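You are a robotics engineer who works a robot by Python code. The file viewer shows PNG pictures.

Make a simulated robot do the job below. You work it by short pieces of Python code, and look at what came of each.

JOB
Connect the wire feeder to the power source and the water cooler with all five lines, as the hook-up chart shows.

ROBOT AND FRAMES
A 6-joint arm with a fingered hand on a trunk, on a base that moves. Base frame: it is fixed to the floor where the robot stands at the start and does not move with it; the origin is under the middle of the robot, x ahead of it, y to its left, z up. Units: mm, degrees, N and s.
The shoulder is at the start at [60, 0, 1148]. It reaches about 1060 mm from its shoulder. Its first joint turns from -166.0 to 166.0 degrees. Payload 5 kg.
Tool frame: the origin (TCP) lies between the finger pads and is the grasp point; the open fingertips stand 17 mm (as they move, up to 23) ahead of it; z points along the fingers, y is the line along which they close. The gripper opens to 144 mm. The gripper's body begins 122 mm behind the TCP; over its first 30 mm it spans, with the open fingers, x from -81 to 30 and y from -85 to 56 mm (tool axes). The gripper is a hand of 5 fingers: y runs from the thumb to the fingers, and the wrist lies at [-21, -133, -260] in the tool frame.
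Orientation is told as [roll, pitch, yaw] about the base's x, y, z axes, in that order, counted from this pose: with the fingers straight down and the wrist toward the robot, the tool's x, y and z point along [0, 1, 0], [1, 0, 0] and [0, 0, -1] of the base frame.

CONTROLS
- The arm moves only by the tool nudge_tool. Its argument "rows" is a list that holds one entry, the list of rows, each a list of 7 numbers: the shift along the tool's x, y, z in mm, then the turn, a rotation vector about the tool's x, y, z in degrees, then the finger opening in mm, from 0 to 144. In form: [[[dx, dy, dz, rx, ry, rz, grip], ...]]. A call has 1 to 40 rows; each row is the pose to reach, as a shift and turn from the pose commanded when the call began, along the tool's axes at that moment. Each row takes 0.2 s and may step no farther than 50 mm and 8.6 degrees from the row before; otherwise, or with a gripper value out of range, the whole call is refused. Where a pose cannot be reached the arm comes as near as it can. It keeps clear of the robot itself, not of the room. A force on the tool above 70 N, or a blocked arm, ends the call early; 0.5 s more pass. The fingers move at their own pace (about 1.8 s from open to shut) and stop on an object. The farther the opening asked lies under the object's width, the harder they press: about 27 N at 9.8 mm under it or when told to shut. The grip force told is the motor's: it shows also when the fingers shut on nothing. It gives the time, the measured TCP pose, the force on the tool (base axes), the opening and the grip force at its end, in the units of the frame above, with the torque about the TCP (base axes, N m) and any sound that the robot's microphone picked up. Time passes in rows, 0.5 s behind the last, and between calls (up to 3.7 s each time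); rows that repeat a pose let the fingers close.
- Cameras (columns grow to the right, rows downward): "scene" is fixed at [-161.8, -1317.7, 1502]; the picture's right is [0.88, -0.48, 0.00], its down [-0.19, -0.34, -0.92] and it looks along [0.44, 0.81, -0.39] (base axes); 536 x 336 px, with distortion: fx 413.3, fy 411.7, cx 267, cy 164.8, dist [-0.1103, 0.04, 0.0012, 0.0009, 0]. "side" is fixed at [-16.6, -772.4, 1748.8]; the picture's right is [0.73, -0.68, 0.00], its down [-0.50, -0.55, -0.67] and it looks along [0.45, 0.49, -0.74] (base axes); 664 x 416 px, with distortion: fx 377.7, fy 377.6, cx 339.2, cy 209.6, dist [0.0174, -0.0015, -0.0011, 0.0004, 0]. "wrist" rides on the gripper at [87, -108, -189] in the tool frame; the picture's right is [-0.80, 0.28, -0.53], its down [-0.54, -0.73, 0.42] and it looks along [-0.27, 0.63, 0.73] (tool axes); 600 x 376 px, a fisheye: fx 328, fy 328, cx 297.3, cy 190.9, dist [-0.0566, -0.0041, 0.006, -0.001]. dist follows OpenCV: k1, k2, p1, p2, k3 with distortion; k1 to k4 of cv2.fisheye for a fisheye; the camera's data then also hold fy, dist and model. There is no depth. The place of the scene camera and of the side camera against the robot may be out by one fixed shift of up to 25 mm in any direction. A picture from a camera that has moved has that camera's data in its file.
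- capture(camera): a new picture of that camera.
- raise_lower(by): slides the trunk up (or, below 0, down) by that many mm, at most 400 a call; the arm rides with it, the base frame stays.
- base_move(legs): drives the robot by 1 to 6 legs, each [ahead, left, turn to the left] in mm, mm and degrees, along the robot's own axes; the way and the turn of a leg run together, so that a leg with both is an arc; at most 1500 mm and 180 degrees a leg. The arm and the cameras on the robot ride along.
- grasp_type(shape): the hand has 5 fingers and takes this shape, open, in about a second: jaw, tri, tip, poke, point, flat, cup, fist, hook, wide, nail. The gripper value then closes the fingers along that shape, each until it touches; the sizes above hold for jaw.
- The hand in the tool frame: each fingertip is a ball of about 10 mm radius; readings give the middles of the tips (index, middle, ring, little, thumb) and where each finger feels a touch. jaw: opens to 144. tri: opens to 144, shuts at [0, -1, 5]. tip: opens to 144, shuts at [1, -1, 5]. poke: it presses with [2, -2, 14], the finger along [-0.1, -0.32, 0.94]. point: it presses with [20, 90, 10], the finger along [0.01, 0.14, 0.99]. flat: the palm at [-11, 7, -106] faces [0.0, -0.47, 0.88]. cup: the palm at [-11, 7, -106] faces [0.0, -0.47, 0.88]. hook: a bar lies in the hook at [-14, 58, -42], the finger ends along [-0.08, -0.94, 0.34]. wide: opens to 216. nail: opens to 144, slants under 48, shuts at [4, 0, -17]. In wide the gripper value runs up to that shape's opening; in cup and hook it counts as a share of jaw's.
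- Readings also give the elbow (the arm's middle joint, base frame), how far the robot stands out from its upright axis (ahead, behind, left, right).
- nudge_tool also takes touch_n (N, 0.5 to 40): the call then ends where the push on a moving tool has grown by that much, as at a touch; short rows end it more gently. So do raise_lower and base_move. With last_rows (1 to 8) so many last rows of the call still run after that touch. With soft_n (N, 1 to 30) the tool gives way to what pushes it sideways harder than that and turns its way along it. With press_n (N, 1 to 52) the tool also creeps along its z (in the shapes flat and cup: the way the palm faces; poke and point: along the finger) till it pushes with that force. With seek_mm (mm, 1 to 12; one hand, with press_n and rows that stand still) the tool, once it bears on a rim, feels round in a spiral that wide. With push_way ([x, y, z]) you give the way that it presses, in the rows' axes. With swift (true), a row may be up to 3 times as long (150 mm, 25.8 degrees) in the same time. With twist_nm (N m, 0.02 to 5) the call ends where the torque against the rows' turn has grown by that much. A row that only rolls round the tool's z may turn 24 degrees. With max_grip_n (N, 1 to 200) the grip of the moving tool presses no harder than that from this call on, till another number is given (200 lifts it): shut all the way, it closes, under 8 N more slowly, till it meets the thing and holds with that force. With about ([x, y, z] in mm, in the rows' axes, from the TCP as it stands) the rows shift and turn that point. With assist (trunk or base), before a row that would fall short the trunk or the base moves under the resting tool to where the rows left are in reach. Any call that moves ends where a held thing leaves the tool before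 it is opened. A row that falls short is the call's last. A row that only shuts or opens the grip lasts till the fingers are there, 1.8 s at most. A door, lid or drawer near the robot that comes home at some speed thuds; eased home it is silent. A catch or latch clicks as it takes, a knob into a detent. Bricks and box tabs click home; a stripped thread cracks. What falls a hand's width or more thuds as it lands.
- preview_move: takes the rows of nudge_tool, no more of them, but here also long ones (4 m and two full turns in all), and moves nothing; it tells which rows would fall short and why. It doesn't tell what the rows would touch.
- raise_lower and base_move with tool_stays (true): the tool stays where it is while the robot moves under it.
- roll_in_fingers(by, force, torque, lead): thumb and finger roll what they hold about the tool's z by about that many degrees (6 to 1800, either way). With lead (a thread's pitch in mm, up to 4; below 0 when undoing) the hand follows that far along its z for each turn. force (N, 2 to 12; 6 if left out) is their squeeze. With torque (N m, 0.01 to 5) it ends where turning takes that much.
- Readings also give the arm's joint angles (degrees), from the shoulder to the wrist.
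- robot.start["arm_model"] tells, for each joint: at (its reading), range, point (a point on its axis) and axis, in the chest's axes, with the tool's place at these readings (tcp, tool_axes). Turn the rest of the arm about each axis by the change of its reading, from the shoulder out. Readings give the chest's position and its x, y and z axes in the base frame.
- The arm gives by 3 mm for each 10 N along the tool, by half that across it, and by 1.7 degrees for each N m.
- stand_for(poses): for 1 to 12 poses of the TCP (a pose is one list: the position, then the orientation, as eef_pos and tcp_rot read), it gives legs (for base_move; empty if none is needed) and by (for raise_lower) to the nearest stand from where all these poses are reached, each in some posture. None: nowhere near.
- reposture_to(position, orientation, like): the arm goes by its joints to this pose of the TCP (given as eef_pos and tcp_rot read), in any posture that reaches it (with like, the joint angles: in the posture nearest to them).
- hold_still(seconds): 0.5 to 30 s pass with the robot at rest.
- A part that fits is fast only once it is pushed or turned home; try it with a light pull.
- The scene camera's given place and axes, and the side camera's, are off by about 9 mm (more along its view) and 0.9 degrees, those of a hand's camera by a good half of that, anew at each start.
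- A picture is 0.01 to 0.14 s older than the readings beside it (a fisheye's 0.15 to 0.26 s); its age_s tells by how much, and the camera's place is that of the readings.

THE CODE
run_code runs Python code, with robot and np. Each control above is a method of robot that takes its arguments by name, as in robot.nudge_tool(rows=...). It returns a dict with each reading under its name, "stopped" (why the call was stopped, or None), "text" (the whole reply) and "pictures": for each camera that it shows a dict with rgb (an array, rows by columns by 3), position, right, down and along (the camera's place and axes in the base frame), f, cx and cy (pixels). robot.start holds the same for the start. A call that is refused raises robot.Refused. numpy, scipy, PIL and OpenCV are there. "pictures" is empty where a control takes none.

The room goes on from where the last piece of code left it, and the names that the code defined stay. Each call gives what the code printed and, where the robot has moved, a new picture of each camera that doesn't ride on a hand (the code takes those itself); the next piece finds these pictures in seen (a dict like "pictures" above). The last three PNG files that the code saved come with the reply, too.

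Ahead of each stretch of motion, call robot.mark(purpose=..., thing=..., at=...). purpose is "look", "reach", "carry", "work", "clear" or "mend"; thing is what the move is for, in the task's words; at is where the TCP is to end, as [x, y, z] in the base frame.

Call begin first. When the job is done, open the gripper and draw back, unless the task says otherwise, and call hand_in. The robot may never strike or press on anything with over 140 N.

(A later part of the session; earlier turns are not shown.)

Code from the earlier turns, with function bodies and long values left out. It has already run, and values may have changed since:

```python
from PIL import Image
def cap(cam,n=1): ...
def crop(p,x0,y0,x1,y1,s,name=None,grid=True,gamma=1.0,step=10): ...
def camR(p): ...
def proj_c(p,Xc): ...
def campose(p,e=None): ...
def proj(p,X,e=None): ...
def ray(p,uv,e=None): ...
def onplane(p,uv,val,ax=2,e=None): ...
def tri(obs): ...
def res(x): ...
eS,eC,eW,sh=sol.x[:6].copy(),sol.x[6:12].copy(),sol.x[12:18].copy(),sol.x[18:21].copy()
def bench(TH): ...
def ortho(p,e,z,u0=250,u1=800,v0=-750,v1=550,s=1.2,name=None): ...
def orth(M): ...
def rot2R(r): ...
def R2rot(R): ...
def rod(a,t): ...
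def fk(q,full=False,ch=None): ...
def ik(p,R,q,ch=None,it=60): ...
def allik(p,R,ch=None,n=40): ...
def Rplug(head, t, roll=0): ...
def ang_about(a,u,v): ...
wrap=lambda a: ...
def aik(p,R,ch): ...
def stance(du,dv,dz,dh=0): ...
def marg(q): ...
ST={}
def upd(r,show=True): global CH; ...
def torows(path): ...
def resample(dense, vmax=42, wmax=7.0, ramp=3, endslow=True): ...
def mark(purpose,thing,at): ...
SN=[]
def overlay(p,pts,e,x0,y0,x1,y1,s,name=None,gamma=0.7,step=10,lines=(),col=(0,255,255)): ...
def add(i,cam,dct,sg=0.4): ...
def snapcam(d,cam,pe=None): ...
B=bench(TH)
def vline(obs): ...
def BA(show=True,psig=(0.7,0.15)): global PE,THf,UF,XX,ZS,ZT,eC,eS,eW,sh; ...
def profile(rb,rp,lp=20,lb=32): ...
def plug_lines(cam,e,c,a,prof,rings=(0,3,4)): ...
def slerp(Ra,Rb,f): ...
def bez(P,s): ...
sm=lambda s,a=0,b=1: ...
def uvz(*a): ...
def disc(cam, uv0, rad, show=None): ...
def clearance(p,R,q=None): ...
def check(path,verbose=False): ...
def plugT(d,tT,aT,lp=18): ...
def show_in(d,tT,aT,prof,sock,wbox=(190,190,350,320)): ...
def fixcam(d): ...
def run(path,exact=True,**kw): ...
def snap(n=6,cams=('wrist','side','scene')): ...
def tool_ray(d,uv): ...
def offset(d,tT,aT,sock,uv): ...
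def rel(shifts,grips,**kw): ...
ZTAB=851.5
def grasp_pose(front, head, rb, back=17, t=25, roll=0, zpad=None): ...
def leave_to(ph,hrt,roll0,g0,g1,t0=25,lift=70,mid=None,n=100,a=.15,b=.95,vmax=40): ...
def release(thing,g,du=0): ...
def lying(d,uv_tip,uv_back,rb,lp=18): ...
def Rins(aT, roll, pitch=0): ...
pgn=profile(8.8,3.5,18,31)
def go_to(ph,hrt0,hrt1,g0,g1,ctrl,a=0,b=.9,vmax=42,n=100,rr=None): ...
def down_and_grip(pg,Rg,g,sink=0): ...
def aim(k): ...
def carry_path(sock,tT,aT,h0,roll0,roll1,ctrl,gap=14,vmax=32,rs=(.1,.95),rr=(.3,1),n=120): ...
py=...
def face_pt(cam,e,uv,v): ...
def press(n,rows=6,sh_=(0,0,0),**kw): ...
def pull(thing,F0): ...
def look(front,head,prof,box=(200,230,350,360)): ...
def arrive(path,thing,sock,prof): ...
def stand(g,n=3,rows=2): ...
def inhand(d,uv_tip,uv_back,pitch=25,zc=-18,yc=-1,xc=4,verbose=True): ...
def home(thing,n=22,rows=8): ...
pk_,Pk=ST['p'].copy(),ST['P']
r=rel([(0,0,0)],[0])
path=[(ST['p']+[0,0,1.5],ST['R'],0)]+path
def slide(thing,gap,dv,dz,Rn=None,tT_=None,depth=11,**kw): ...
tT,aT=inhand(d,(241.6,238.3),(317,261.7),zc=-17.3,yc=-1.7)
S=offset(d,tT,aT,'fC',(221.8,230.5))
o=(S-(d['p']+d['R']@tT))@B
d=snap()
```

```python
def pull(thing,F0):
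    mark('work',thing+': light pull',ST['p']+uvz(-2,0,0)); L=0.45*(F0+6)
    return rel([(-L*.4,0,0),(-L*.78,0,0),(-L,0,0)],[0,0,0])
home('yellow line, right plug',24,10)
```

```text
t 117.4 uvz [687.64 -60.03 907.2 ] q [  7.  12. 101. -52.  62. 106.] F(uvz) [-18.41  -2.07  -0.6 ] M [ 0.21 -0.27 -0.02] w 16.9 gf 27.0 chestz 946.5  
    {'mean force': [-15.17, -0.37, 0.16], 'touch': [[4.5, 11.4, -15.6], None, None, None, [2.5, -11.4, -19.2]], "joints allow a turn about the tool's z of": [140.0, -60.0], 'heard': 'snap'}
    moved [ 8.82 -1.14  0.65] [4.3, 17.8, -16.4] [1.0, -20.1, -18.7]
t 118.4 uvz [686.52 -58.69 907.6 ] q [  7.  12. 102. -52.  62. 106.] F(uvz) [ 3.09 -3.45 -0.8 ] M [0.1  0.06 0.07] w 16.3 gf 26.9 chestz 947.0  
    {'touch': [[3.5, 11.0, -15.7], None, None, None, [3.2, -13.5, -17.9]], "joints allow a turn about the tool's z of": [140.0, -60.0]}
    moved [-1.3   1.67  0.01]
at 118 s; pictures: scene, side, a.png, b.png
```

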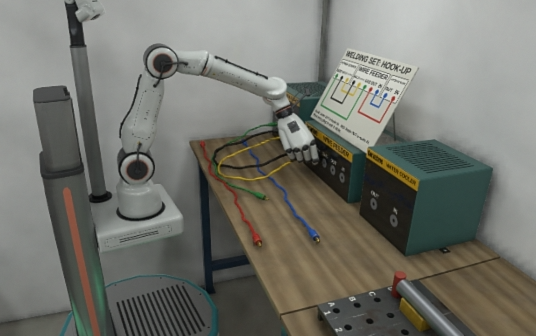

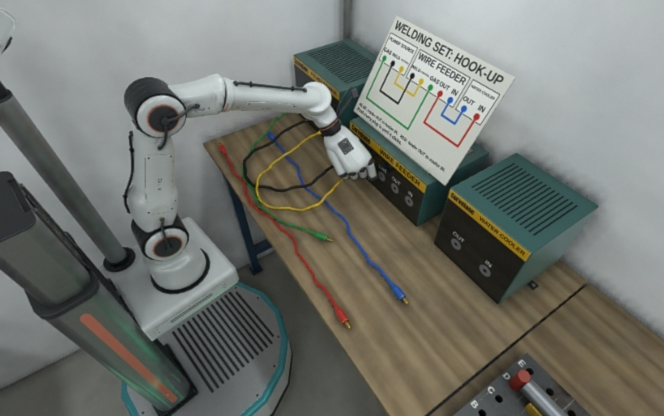

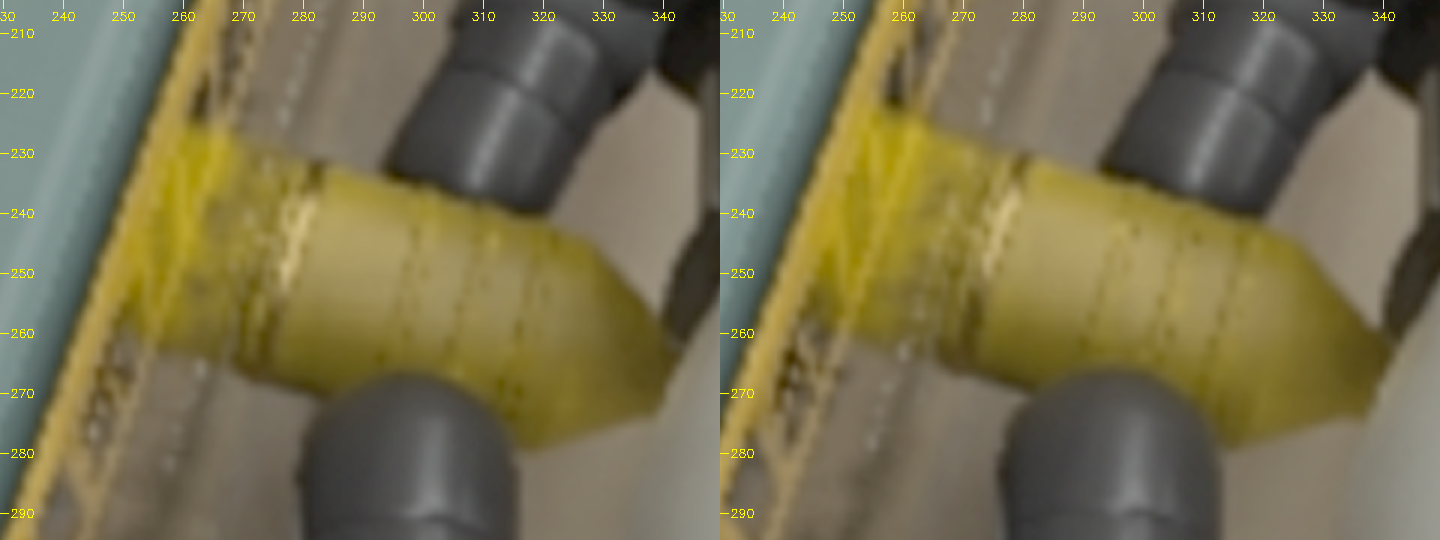

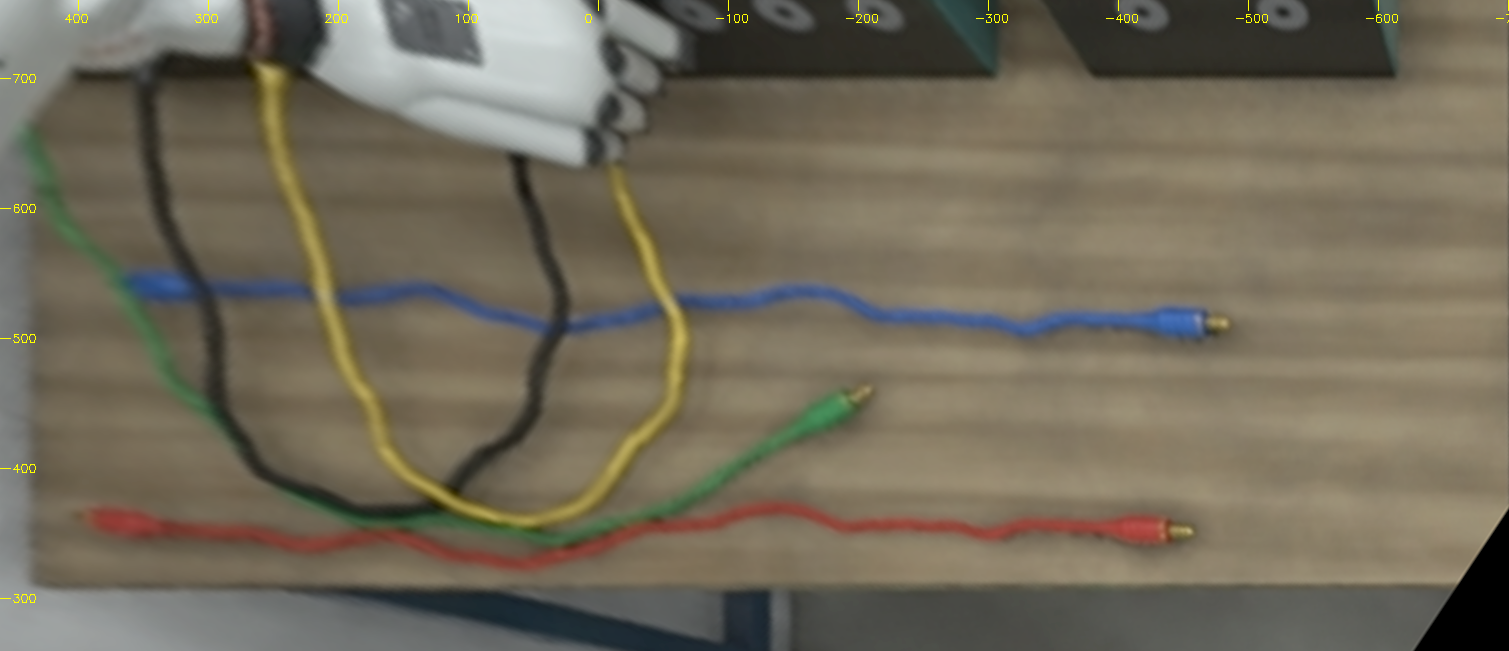

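```python
release('yellow line, right plug',34)
f,h=(452,-199),-62
pg,Rg=grasp_pose(f,h,8.8,back=22,roll=0,zpad=ZTAB+10)
ph=pg+uvz(-2,4,50)
path=leave_to(ph,(h,25,0),12,34,34,lift=85,mid=[uvz(540,-130,975)],a=.25,b=.95,vmax=42)[1:]; check(path+[(pg,Rg,34)],True)
t=robot.preview_move(rows=[torows(path+[(pg,Rg,34)])])['text']; assert t.startswith('every'),t
mark('reach','green line, right plug',pg); r=run(path,exact=False)
d=look(f,h,pgn,box=(200,200,350,350))
```

```text
t 120.8 uvz [685.69 -58.62 909.8 ] q [  7.  12. 101. -51.  62. 105.] F(uvz) [-0.08 -2.65  3.4 ] M [ 0.23  0.03 -0.02] w 36.3 gf 0.1 chestz 947.8  
    {'mean force': [-0.31, -2.74, 1.57], 'touch': [None, None, None, None, [-5.1, -61.8, -17.1]], "joints allow a turn about the tool's z of": [140.0, -60.0]}
    moved [-0.93  0.32  2.2 ]
[682.48 -60.75 918.55] [  8.  10. 102. -51.  62. 104.] {'feeder': 13}
[670.57 -67.62 937.14] [  9.   7. 103. -50.  63. 101.] {'feeder': 26}
[642.8  -81.97 956.22] [ 10.   2. 107. -49.  63.  98.] {'feeder': 55}
[606.93 -99.63 964.65] [ 12.  -3. 111. -50.  64.  98.] {}
[ 576.29 -114.49  965.06] [ 11.  -6. 115. -56.  69. 105.] {}
[ 553.89 -125.34  962.63] [  9.  -7. 116. -61.  75. 111.] {}
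[ 534.58 -134.7   958.91] [  8.  -6. 117. -65.  82. 116.] {}
[ 516.94 -143.29  954.2 ] [  7.  -5. 116. -68.  88. 120.] {}
[ 500.33 -151.41  948.48] [  7.  -3. 116. -70.  94. 123.] {}
[ 484.32 -159.28  941.51] [  8.  -1. 115. -72. 100. 126.] {}
[ 468.49 -167.12  932.57] [  9.   1. 114. -72. 104. 129.] {}
[ 453.66 -174.53  920.66] [ 10.   3. 114. -71. 107. 132.] {}
[ 443.1  -179.87  904.58] [ 11.   4. 115. -70. 106. 136.] {}
[ 441.49 -180.69  895.25] [ 11.   4. 116. -69. 104. 137.] {'table': 51}
[ 443.49 -184.69  845.25] [ 12.   9. 119. -66.  96. 145.] {'table': 1}
rows 15 ik err 0.0 margin 27 maxstep 8 end q [ 12.   9. 119. -66.  96. 145.] {'feeder': 13, 'chart': 63, 'table': 1}
t 123.9 uvz [ 440.23 -179.93  894.2 ] q [ 11.   4. 117. -70. 104. 138.] F(uvz) [ 0.61  0.61 -0.7 ] M [-0.01  0.03  0.02] w 35.8 gf 0.1 chestz 947.7  
    {"joints allow a turn about the tool's z of": [60.0, -80.0]}
    read-aim [-1.26  0.76 -1.05]
at 124 s; pictures: scene, side, b.png, a.png
```

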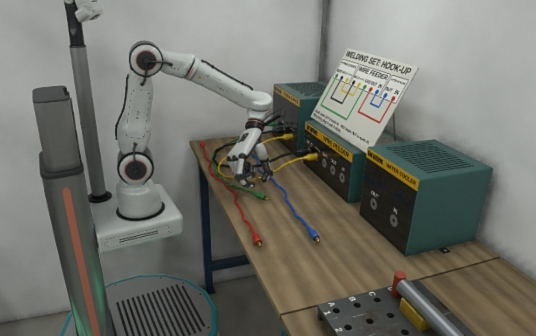

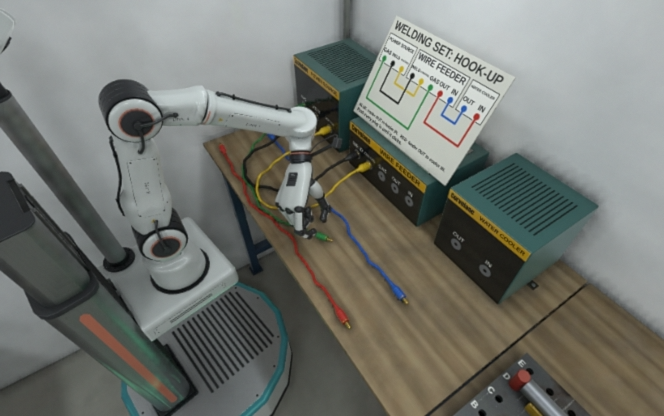

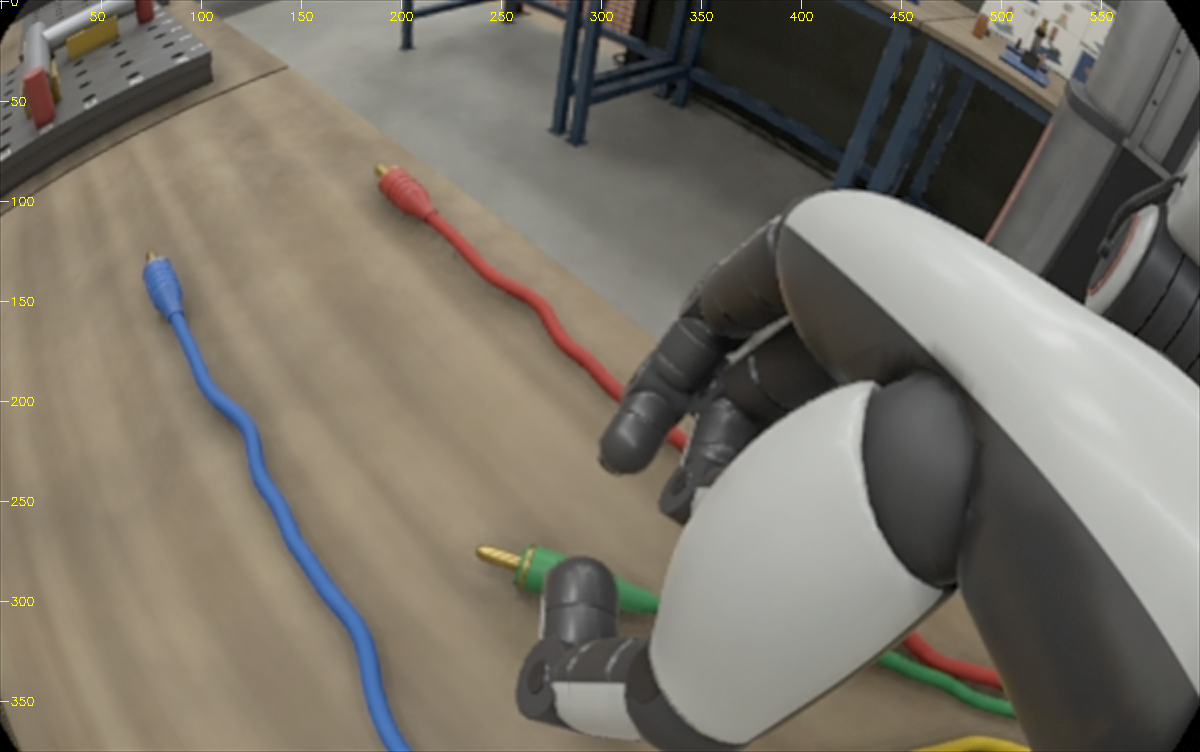

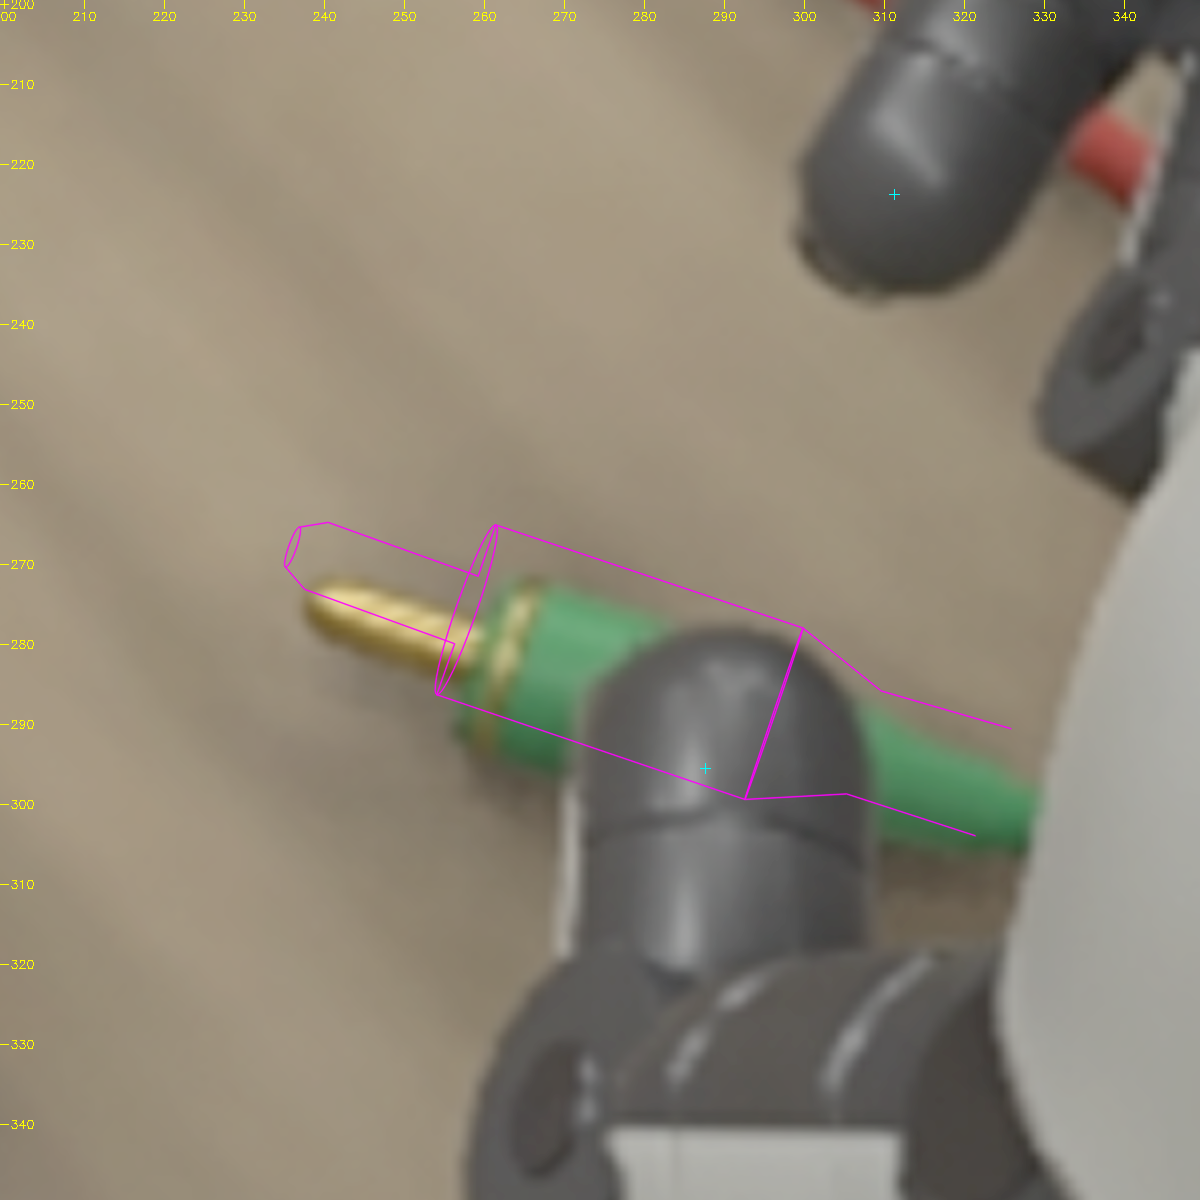

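```python
def down_and_grip(pg,Rg,g,g2=None):
    p0,Ra=ST['p'].copy(),ST['R'].copy()
    dense=[(bez([p0,pg+[0,0,max(20,(p0-pg)[2]*0.6)],pg],s),slerp(Ra,Rg,sm(s,0,.7)),g) for s in np.linspace(0,1,40)]
    path=resample(dense,vmax=26)
    if g2: path[-1]=(pg,Rg,g2)
    path+=[(pg,Rg,0)]*4; check(path)
    t=robot.preview_move(rows=[torows(path)])['text']; assert t.startswith('every'),t
    r=run(path); print(r['fingertips'][0],r['fingertips'][4],(ST['p']+np.array(r['fingertips'])@ST['R'].T)[[0,4],2]-ZTAB)
    d=snap(); overlay(d['wrist'],d['p']+d['tips']@d['R'].T,eW,220,180,370,330,8,'a.png',gamma=0.6); return d
f,h=lying(d,(237.5,274.3),(322,300.5),8.8)
pg,Rg=grasp_pose(f,h,8.8,back=21,roll=0,zpad=ZTAB+9.5)
d=down_and_grip(pg,Rg,32,28)
```

```text
front [ 454.32 -194.33  860.3 ] head -60.6
rows 9 ik err 0.0 margin 28 maxstep 3 end q [ 11.   8. 119. -66.  96. 144.] {'table': 1}
t 126.7 uvz [ 443.78 -180.57  844.1 ] q [ 11.   8. 120. -67.  96. 145.] F(uvz) [-0.18  0.48  0.5 ] M [0.02 0.02 0.  ] w 12.3 gf 11.9 chestz 947.8  
    {'mean force': [-0.12, 0.05, 0.83], 'touch': [[3.7, 8.4, -15.5], None, None, None, [2.8, -10.0, -16.6]], "joints allow a turn about the tool's z of": [60.0, -70.0]}
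    read-aim [-2.16  0.54 -0.65]
[5.0, 15.1, -15.8] [3.0, -17.5, -19.1] [ 9.35 11.46]
at 127 s; pictures: scene, side, a.png
```

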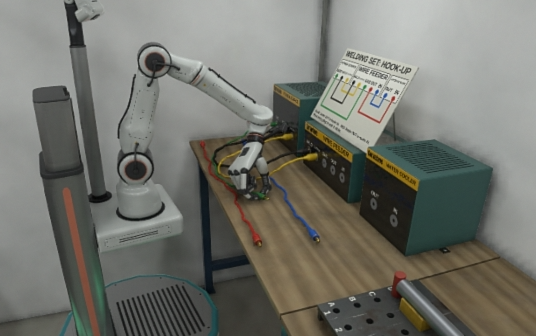

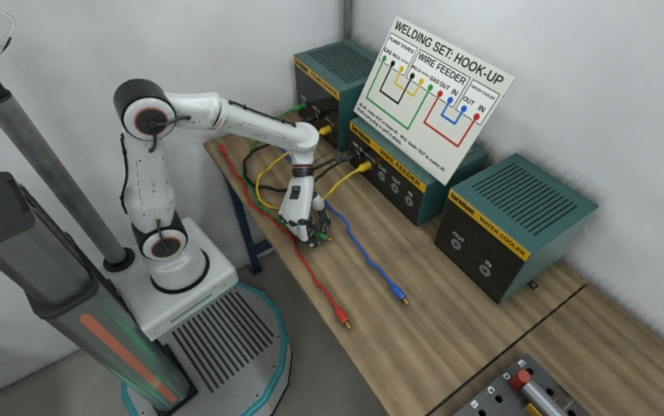

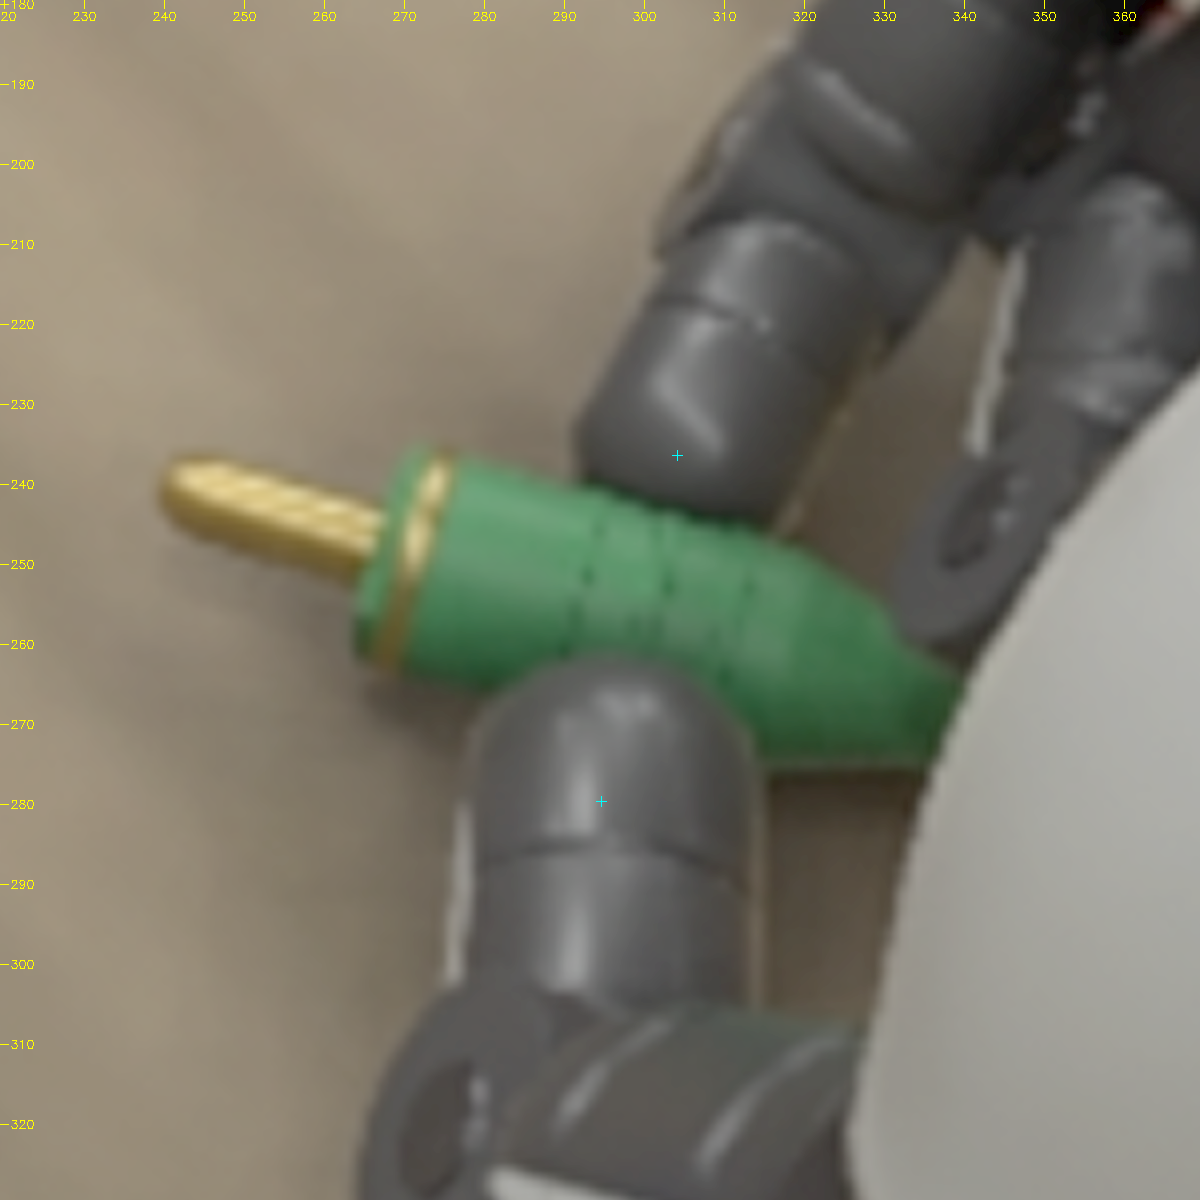

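```python
tT,aT=inhand(d,(239.3,240),(338,269.3),zc=-16.3,yc=-0.9)
path=carry_path('fG',tT,aT,-60.6,0,20,lambda p0,pe:[p0+uvz(5,5,120),uvz(520,-140,1000),pe+uvz(-55,-3,25)],rs=(.1,.8),rr=(.2,.85),vmax=25); check(path)
def arrive(path,thing,sock,prof,**kw):
    t=robot.preview_move(rows=[torows(path)])['text']; assert t.startswith('every'),t
    mark('carry',thing,path[-1][0]); r=run(path,**kw); print(r['fingertips'])
    d=snap(8); show_in(d,tT,aT,prof,sock,wbox=(180,190,340,320)); ortho(d['side'],eS,858,u0=260,u1=760,v0=-700,v1=460,s=1.3,name='c.png'); return d
d=arrive(path,'green line, right plug to wire feeder GAS','fG',pgn,max_grip_n=200)
```

```text
tip [39.31 -3.15  0.6 ] axis [ 0.91 -0.05  0.42] yaw -2.6 at pinch [  4.    -1.36 -15.87]
rows 18 ik err 0.0 margin 28 maxstep 8 end q [ 19.   7. 106. -36.  55.  92.] {'feeder': 44, 'table': 6}
t 130.7 uvz [ 652.36 -122.37  910.5 ] q [ 19.   7. 106. -36.  56.  92.] F(uvz) [-2.    1.09 -0.3 ] M [-0.   -0.06 -0.07] w 11.1 gf 26.9 chestz 947.7  
    {'touch': [[3.6, 7.3, -15.0], None, None, None, [3.2, -9.1, -17.1]], "joints allow a turn about the tool's z of": [160.0, -40.0]}
    read-aim [ 1.04 -0.35 -0.68]
[[4.2, 13.9, -15.6], [-11.5, -2.7, -84.8], [-36.3, -6.3, -92.5], [-53.5, -6.8, -99.3], [4.3, -17.8, -18.6]]
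at 131 s; pictures: scene, side, a.png, b.png, c.png
```

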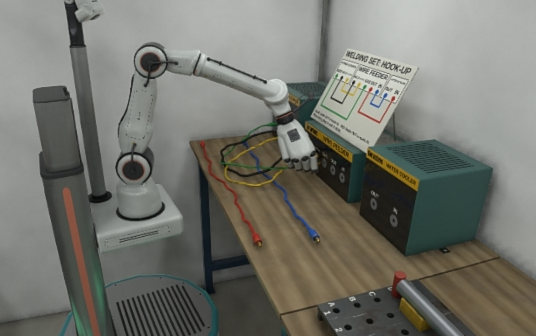

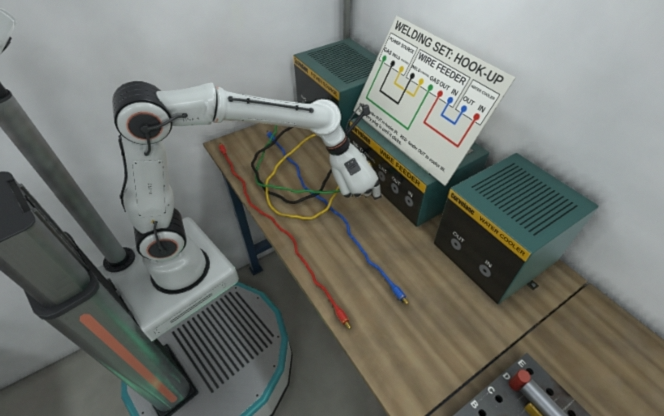

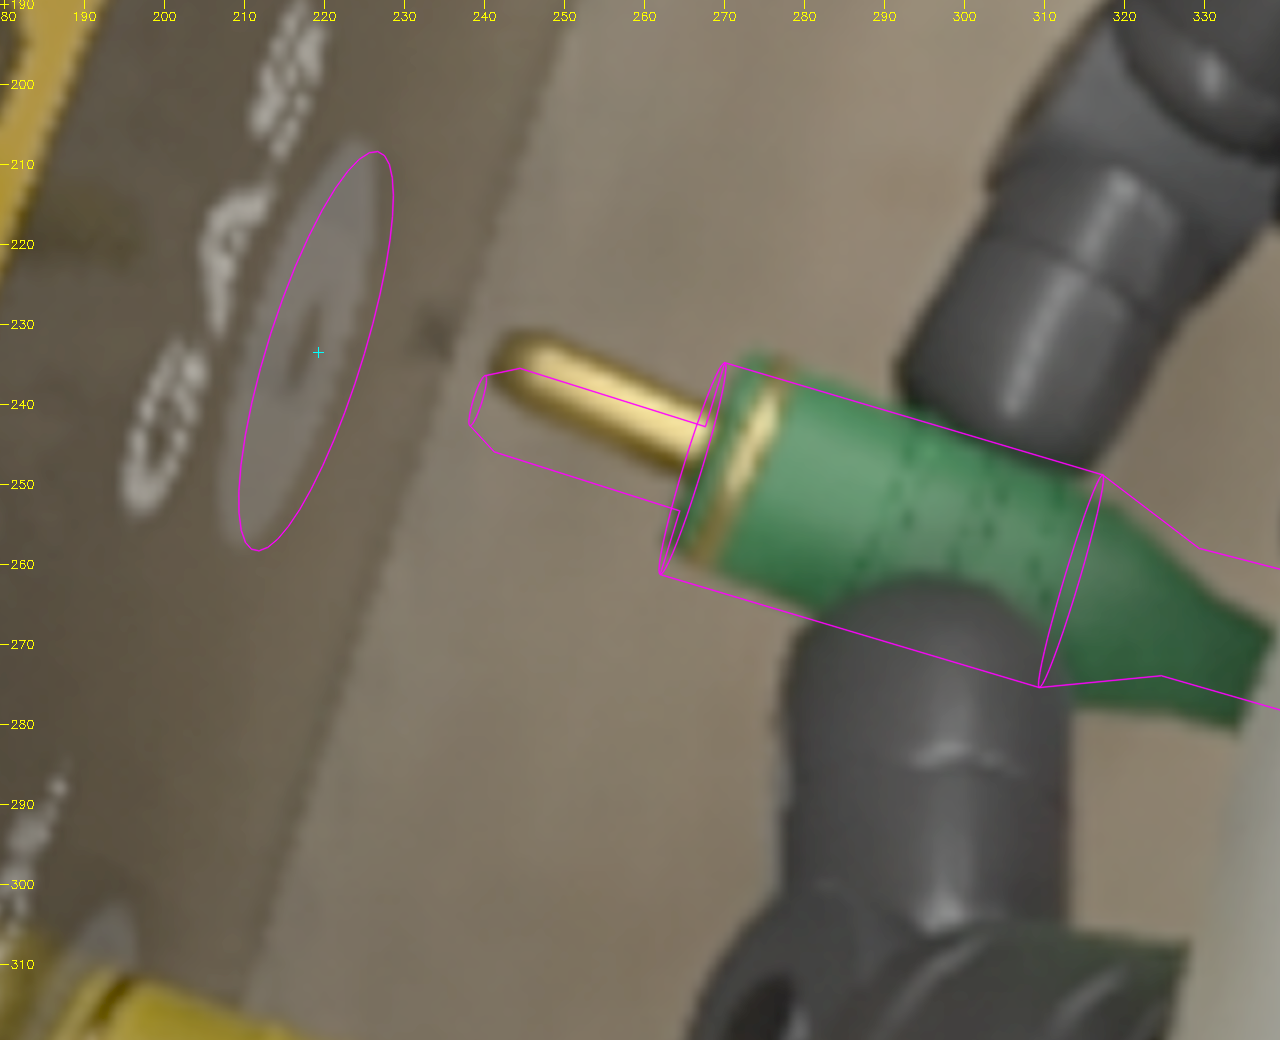

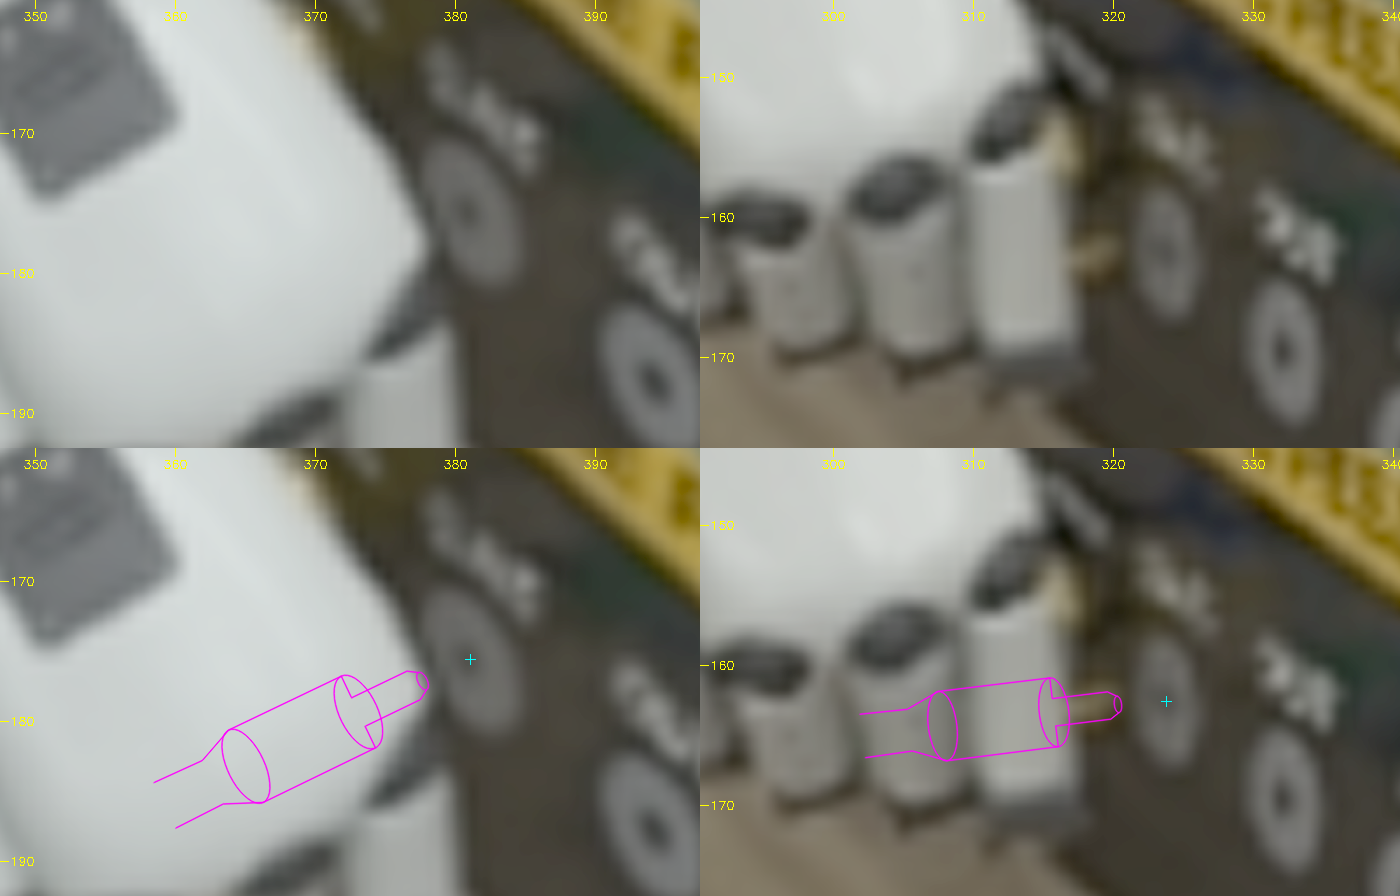

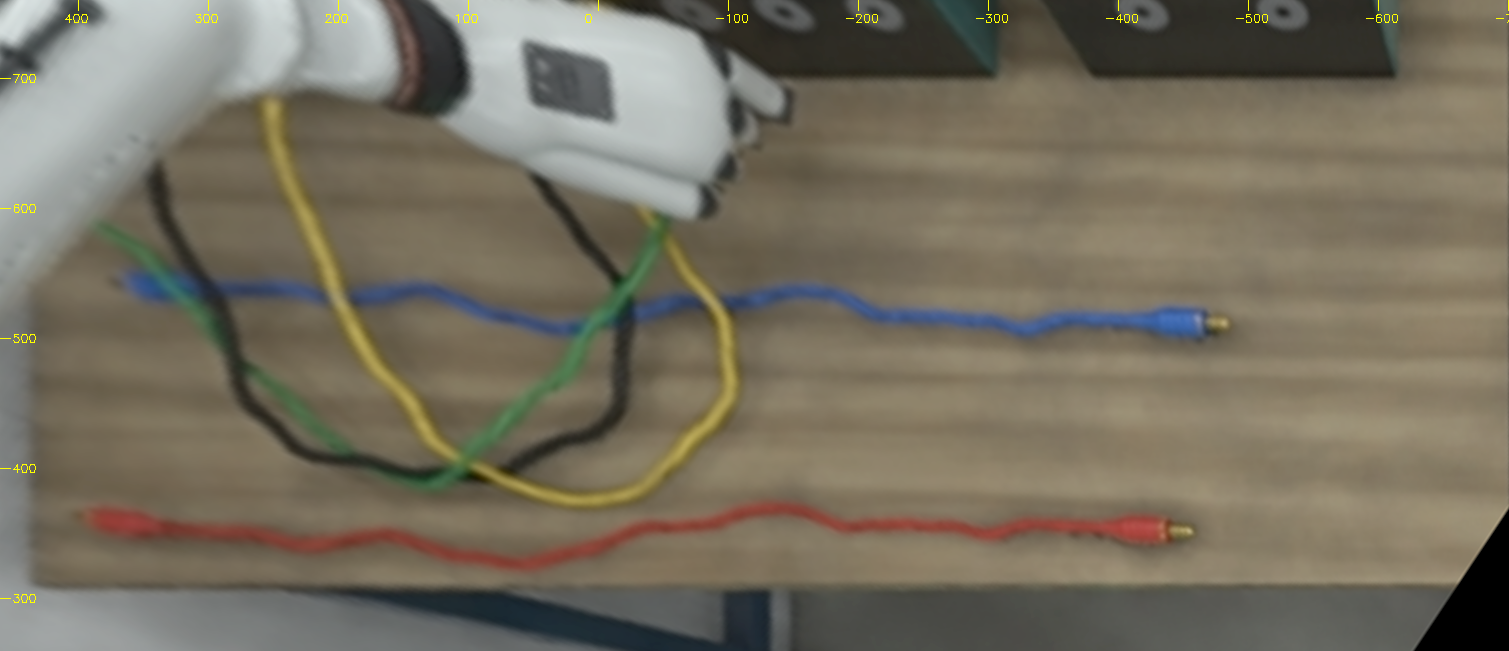

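```python
for pt in(25,22,19):
    tT,aT=inhand(d,(240.7,233.5),(336.5,274.5),pitch=pt,zc=-16,yc=-1.2)
    S=offset(d,tT,aT,'fG',(217.3,232.3))
print(face_pt(d['scene'],eC,(318.7,162.7),-129),face_pt(d['scene'],eC,(323.8,162.6),-126))
a=crop(d['scene'],308,152,332,172,30,gamma=0.6); b=crop(d['wrist'],255,228,295,268,15,gamma=0.6); c_=crop(SN[-2]['wrist'],255,228,295,268,15,gamma=0.6)
Image.fromarray(np.hstack([a,b,c_])).save('a.png')
crop(d['scene'],205,115,300,200,12,'b.png',gamma=0.7)
```

```text
tip [39.96  1.62  1.35] axis [0.9  0.08 0.42] yaw 4.9 at pinch [  4.    -1.76 -15.42]
socket seen [ 703.09 -126.39  926.  ] model [ 701.65 -126.11  925.45] tip [ 688.53 -130.71  924.35] axis [ 0.99 -0.12 -0.05] sock-tip [14.56  4.32  1.65]
tip [40.42  0.5  -0.7 ] axis [0.93 0.06 0.37] yaw 3.3 at pinch [  4.    -1.76 -15.42]
socket seen [ 703.09 -126.39  926.  ] model [ 701.65 -126.11  925.45] tip [ 688.13 -130.35  926.67] axis [ 0.99 -0.11  0.01] sock-tip [14.96  3.96 -0.67]
tip [40.87 -0.59 -2.72] axis [0.95 0.03 0.33] yaw 1.7 at pinch [  4.    -1.76 -15.42]
socket seen [ 703.09 -126.39  926.  ] model [ 701.65 -126.11  925.45] tip [ 687.74 -130.    928.96] axis [ 0.99 -0.1   0.07] sock-tip [15.35  3.61 -2.96]
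[ 679.83 -129.    928.89] [ 701.75 -126.    925.38]
at 131 s; pictures: a.png, b.png
```

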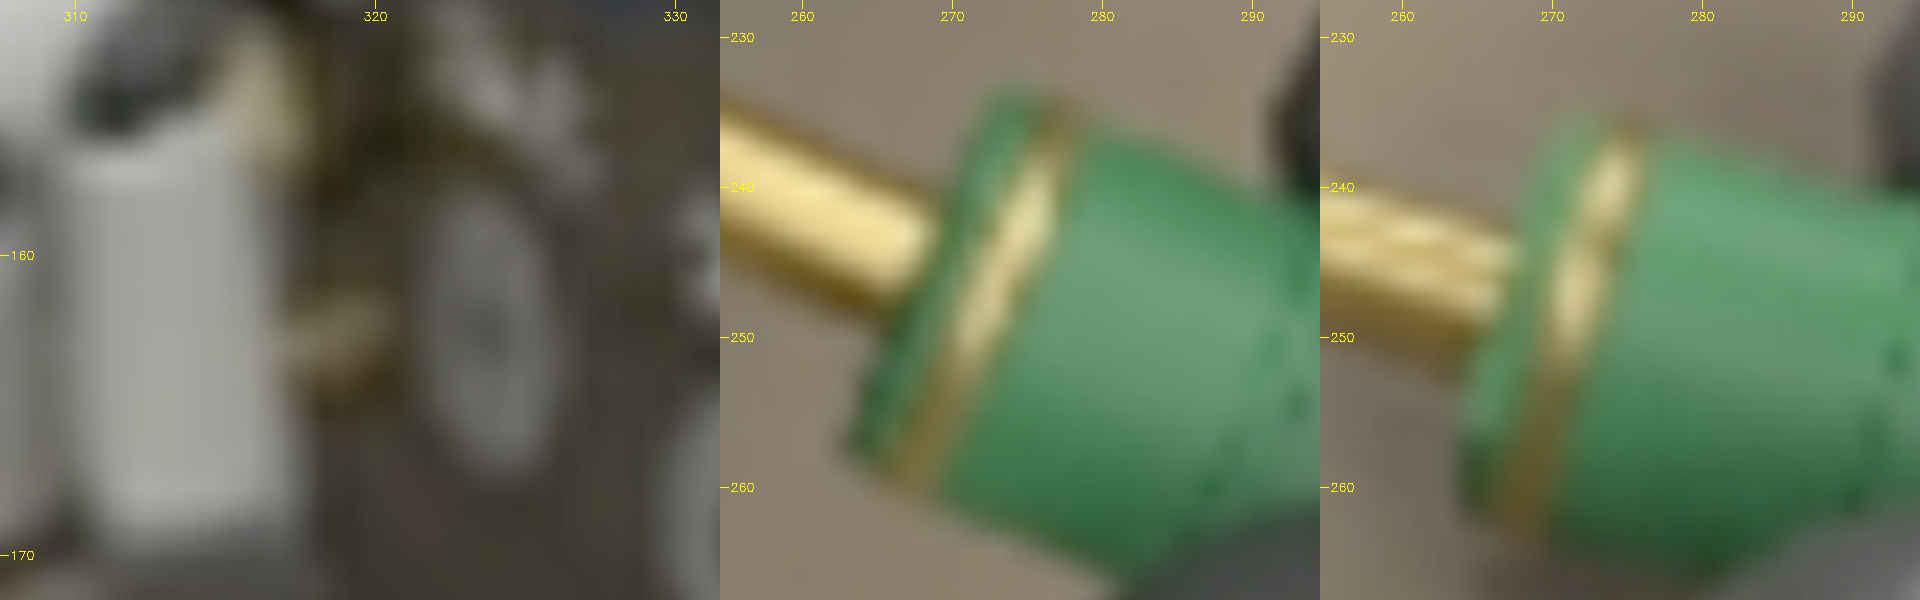

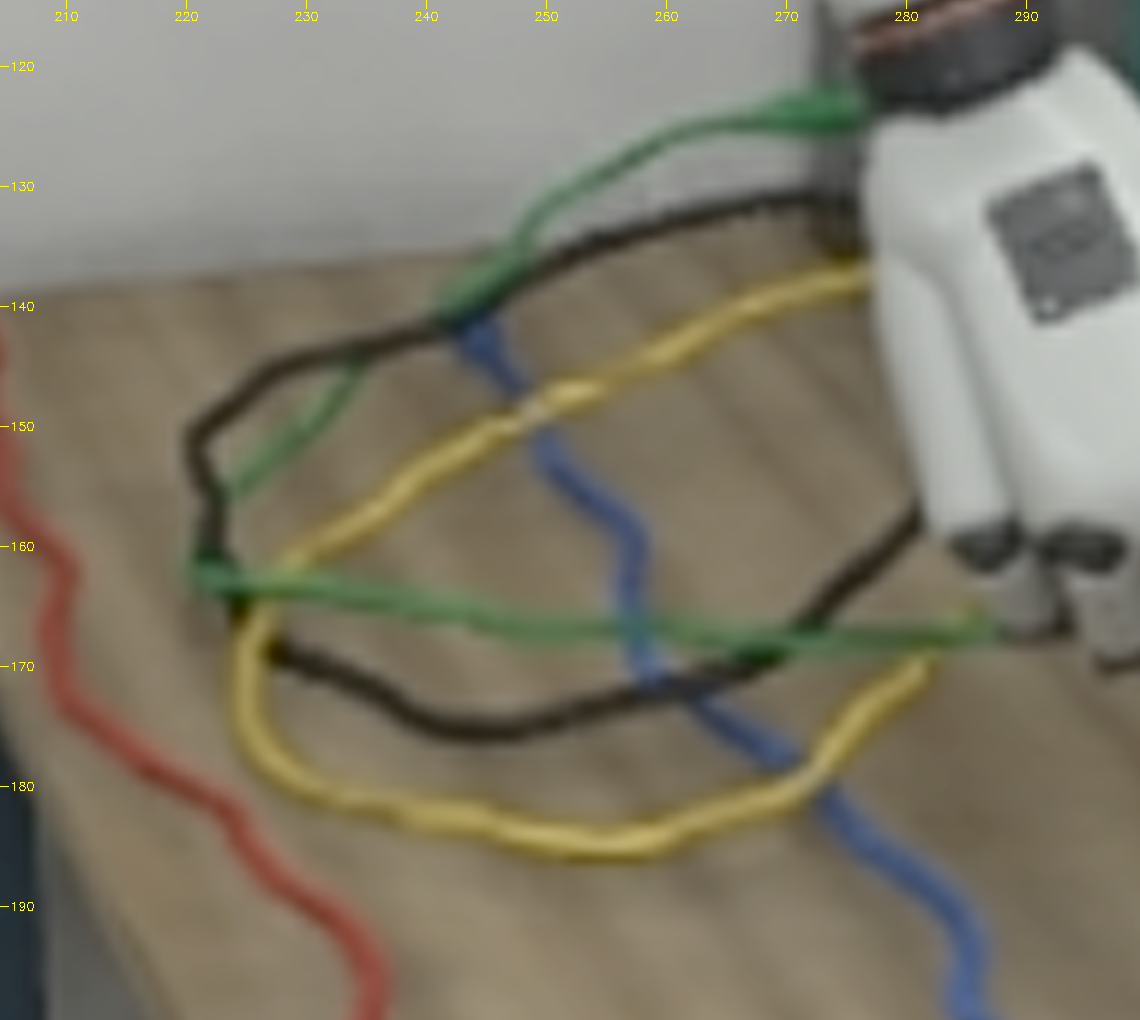

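```python
d=snap(8)
tT,aT=inhand(d,(240.7,233.5),(336.5,274.5),pitch=22,zc=-16,yc=-1.2)
offset(d,tT,aT,'fG',(217.3,232.3))
show_in(d,tT,aT,pgn,'fG',wbox=(180,190,340,320))
ortho(d['side'],eS,858,u0=260,u1=760,v0=-700,v1=460,s=1.3,name='c.png')
print(ST['p'],ST['r']['ft_force'])
```

```text
tip [40.42  0.5  -0.7 ] axis [0.93 0.06 0.37] yaw 3.3 at pinch [  4.    -1.76 -15.42]
socket seen [ 703.1  -126.49  926.  ] model [ 701.65 -126.11  925.45] tip [ 688.15 -130.45  926.66] axis [ 0.99 -0.11  0.01] sock-tip [14.95  3.96 -0.66]
[ 623.87 -225.04  910.84] [-1.8, 1.4, -0.3]
at 131 s; pictures: a.png, b.png, c.png
```

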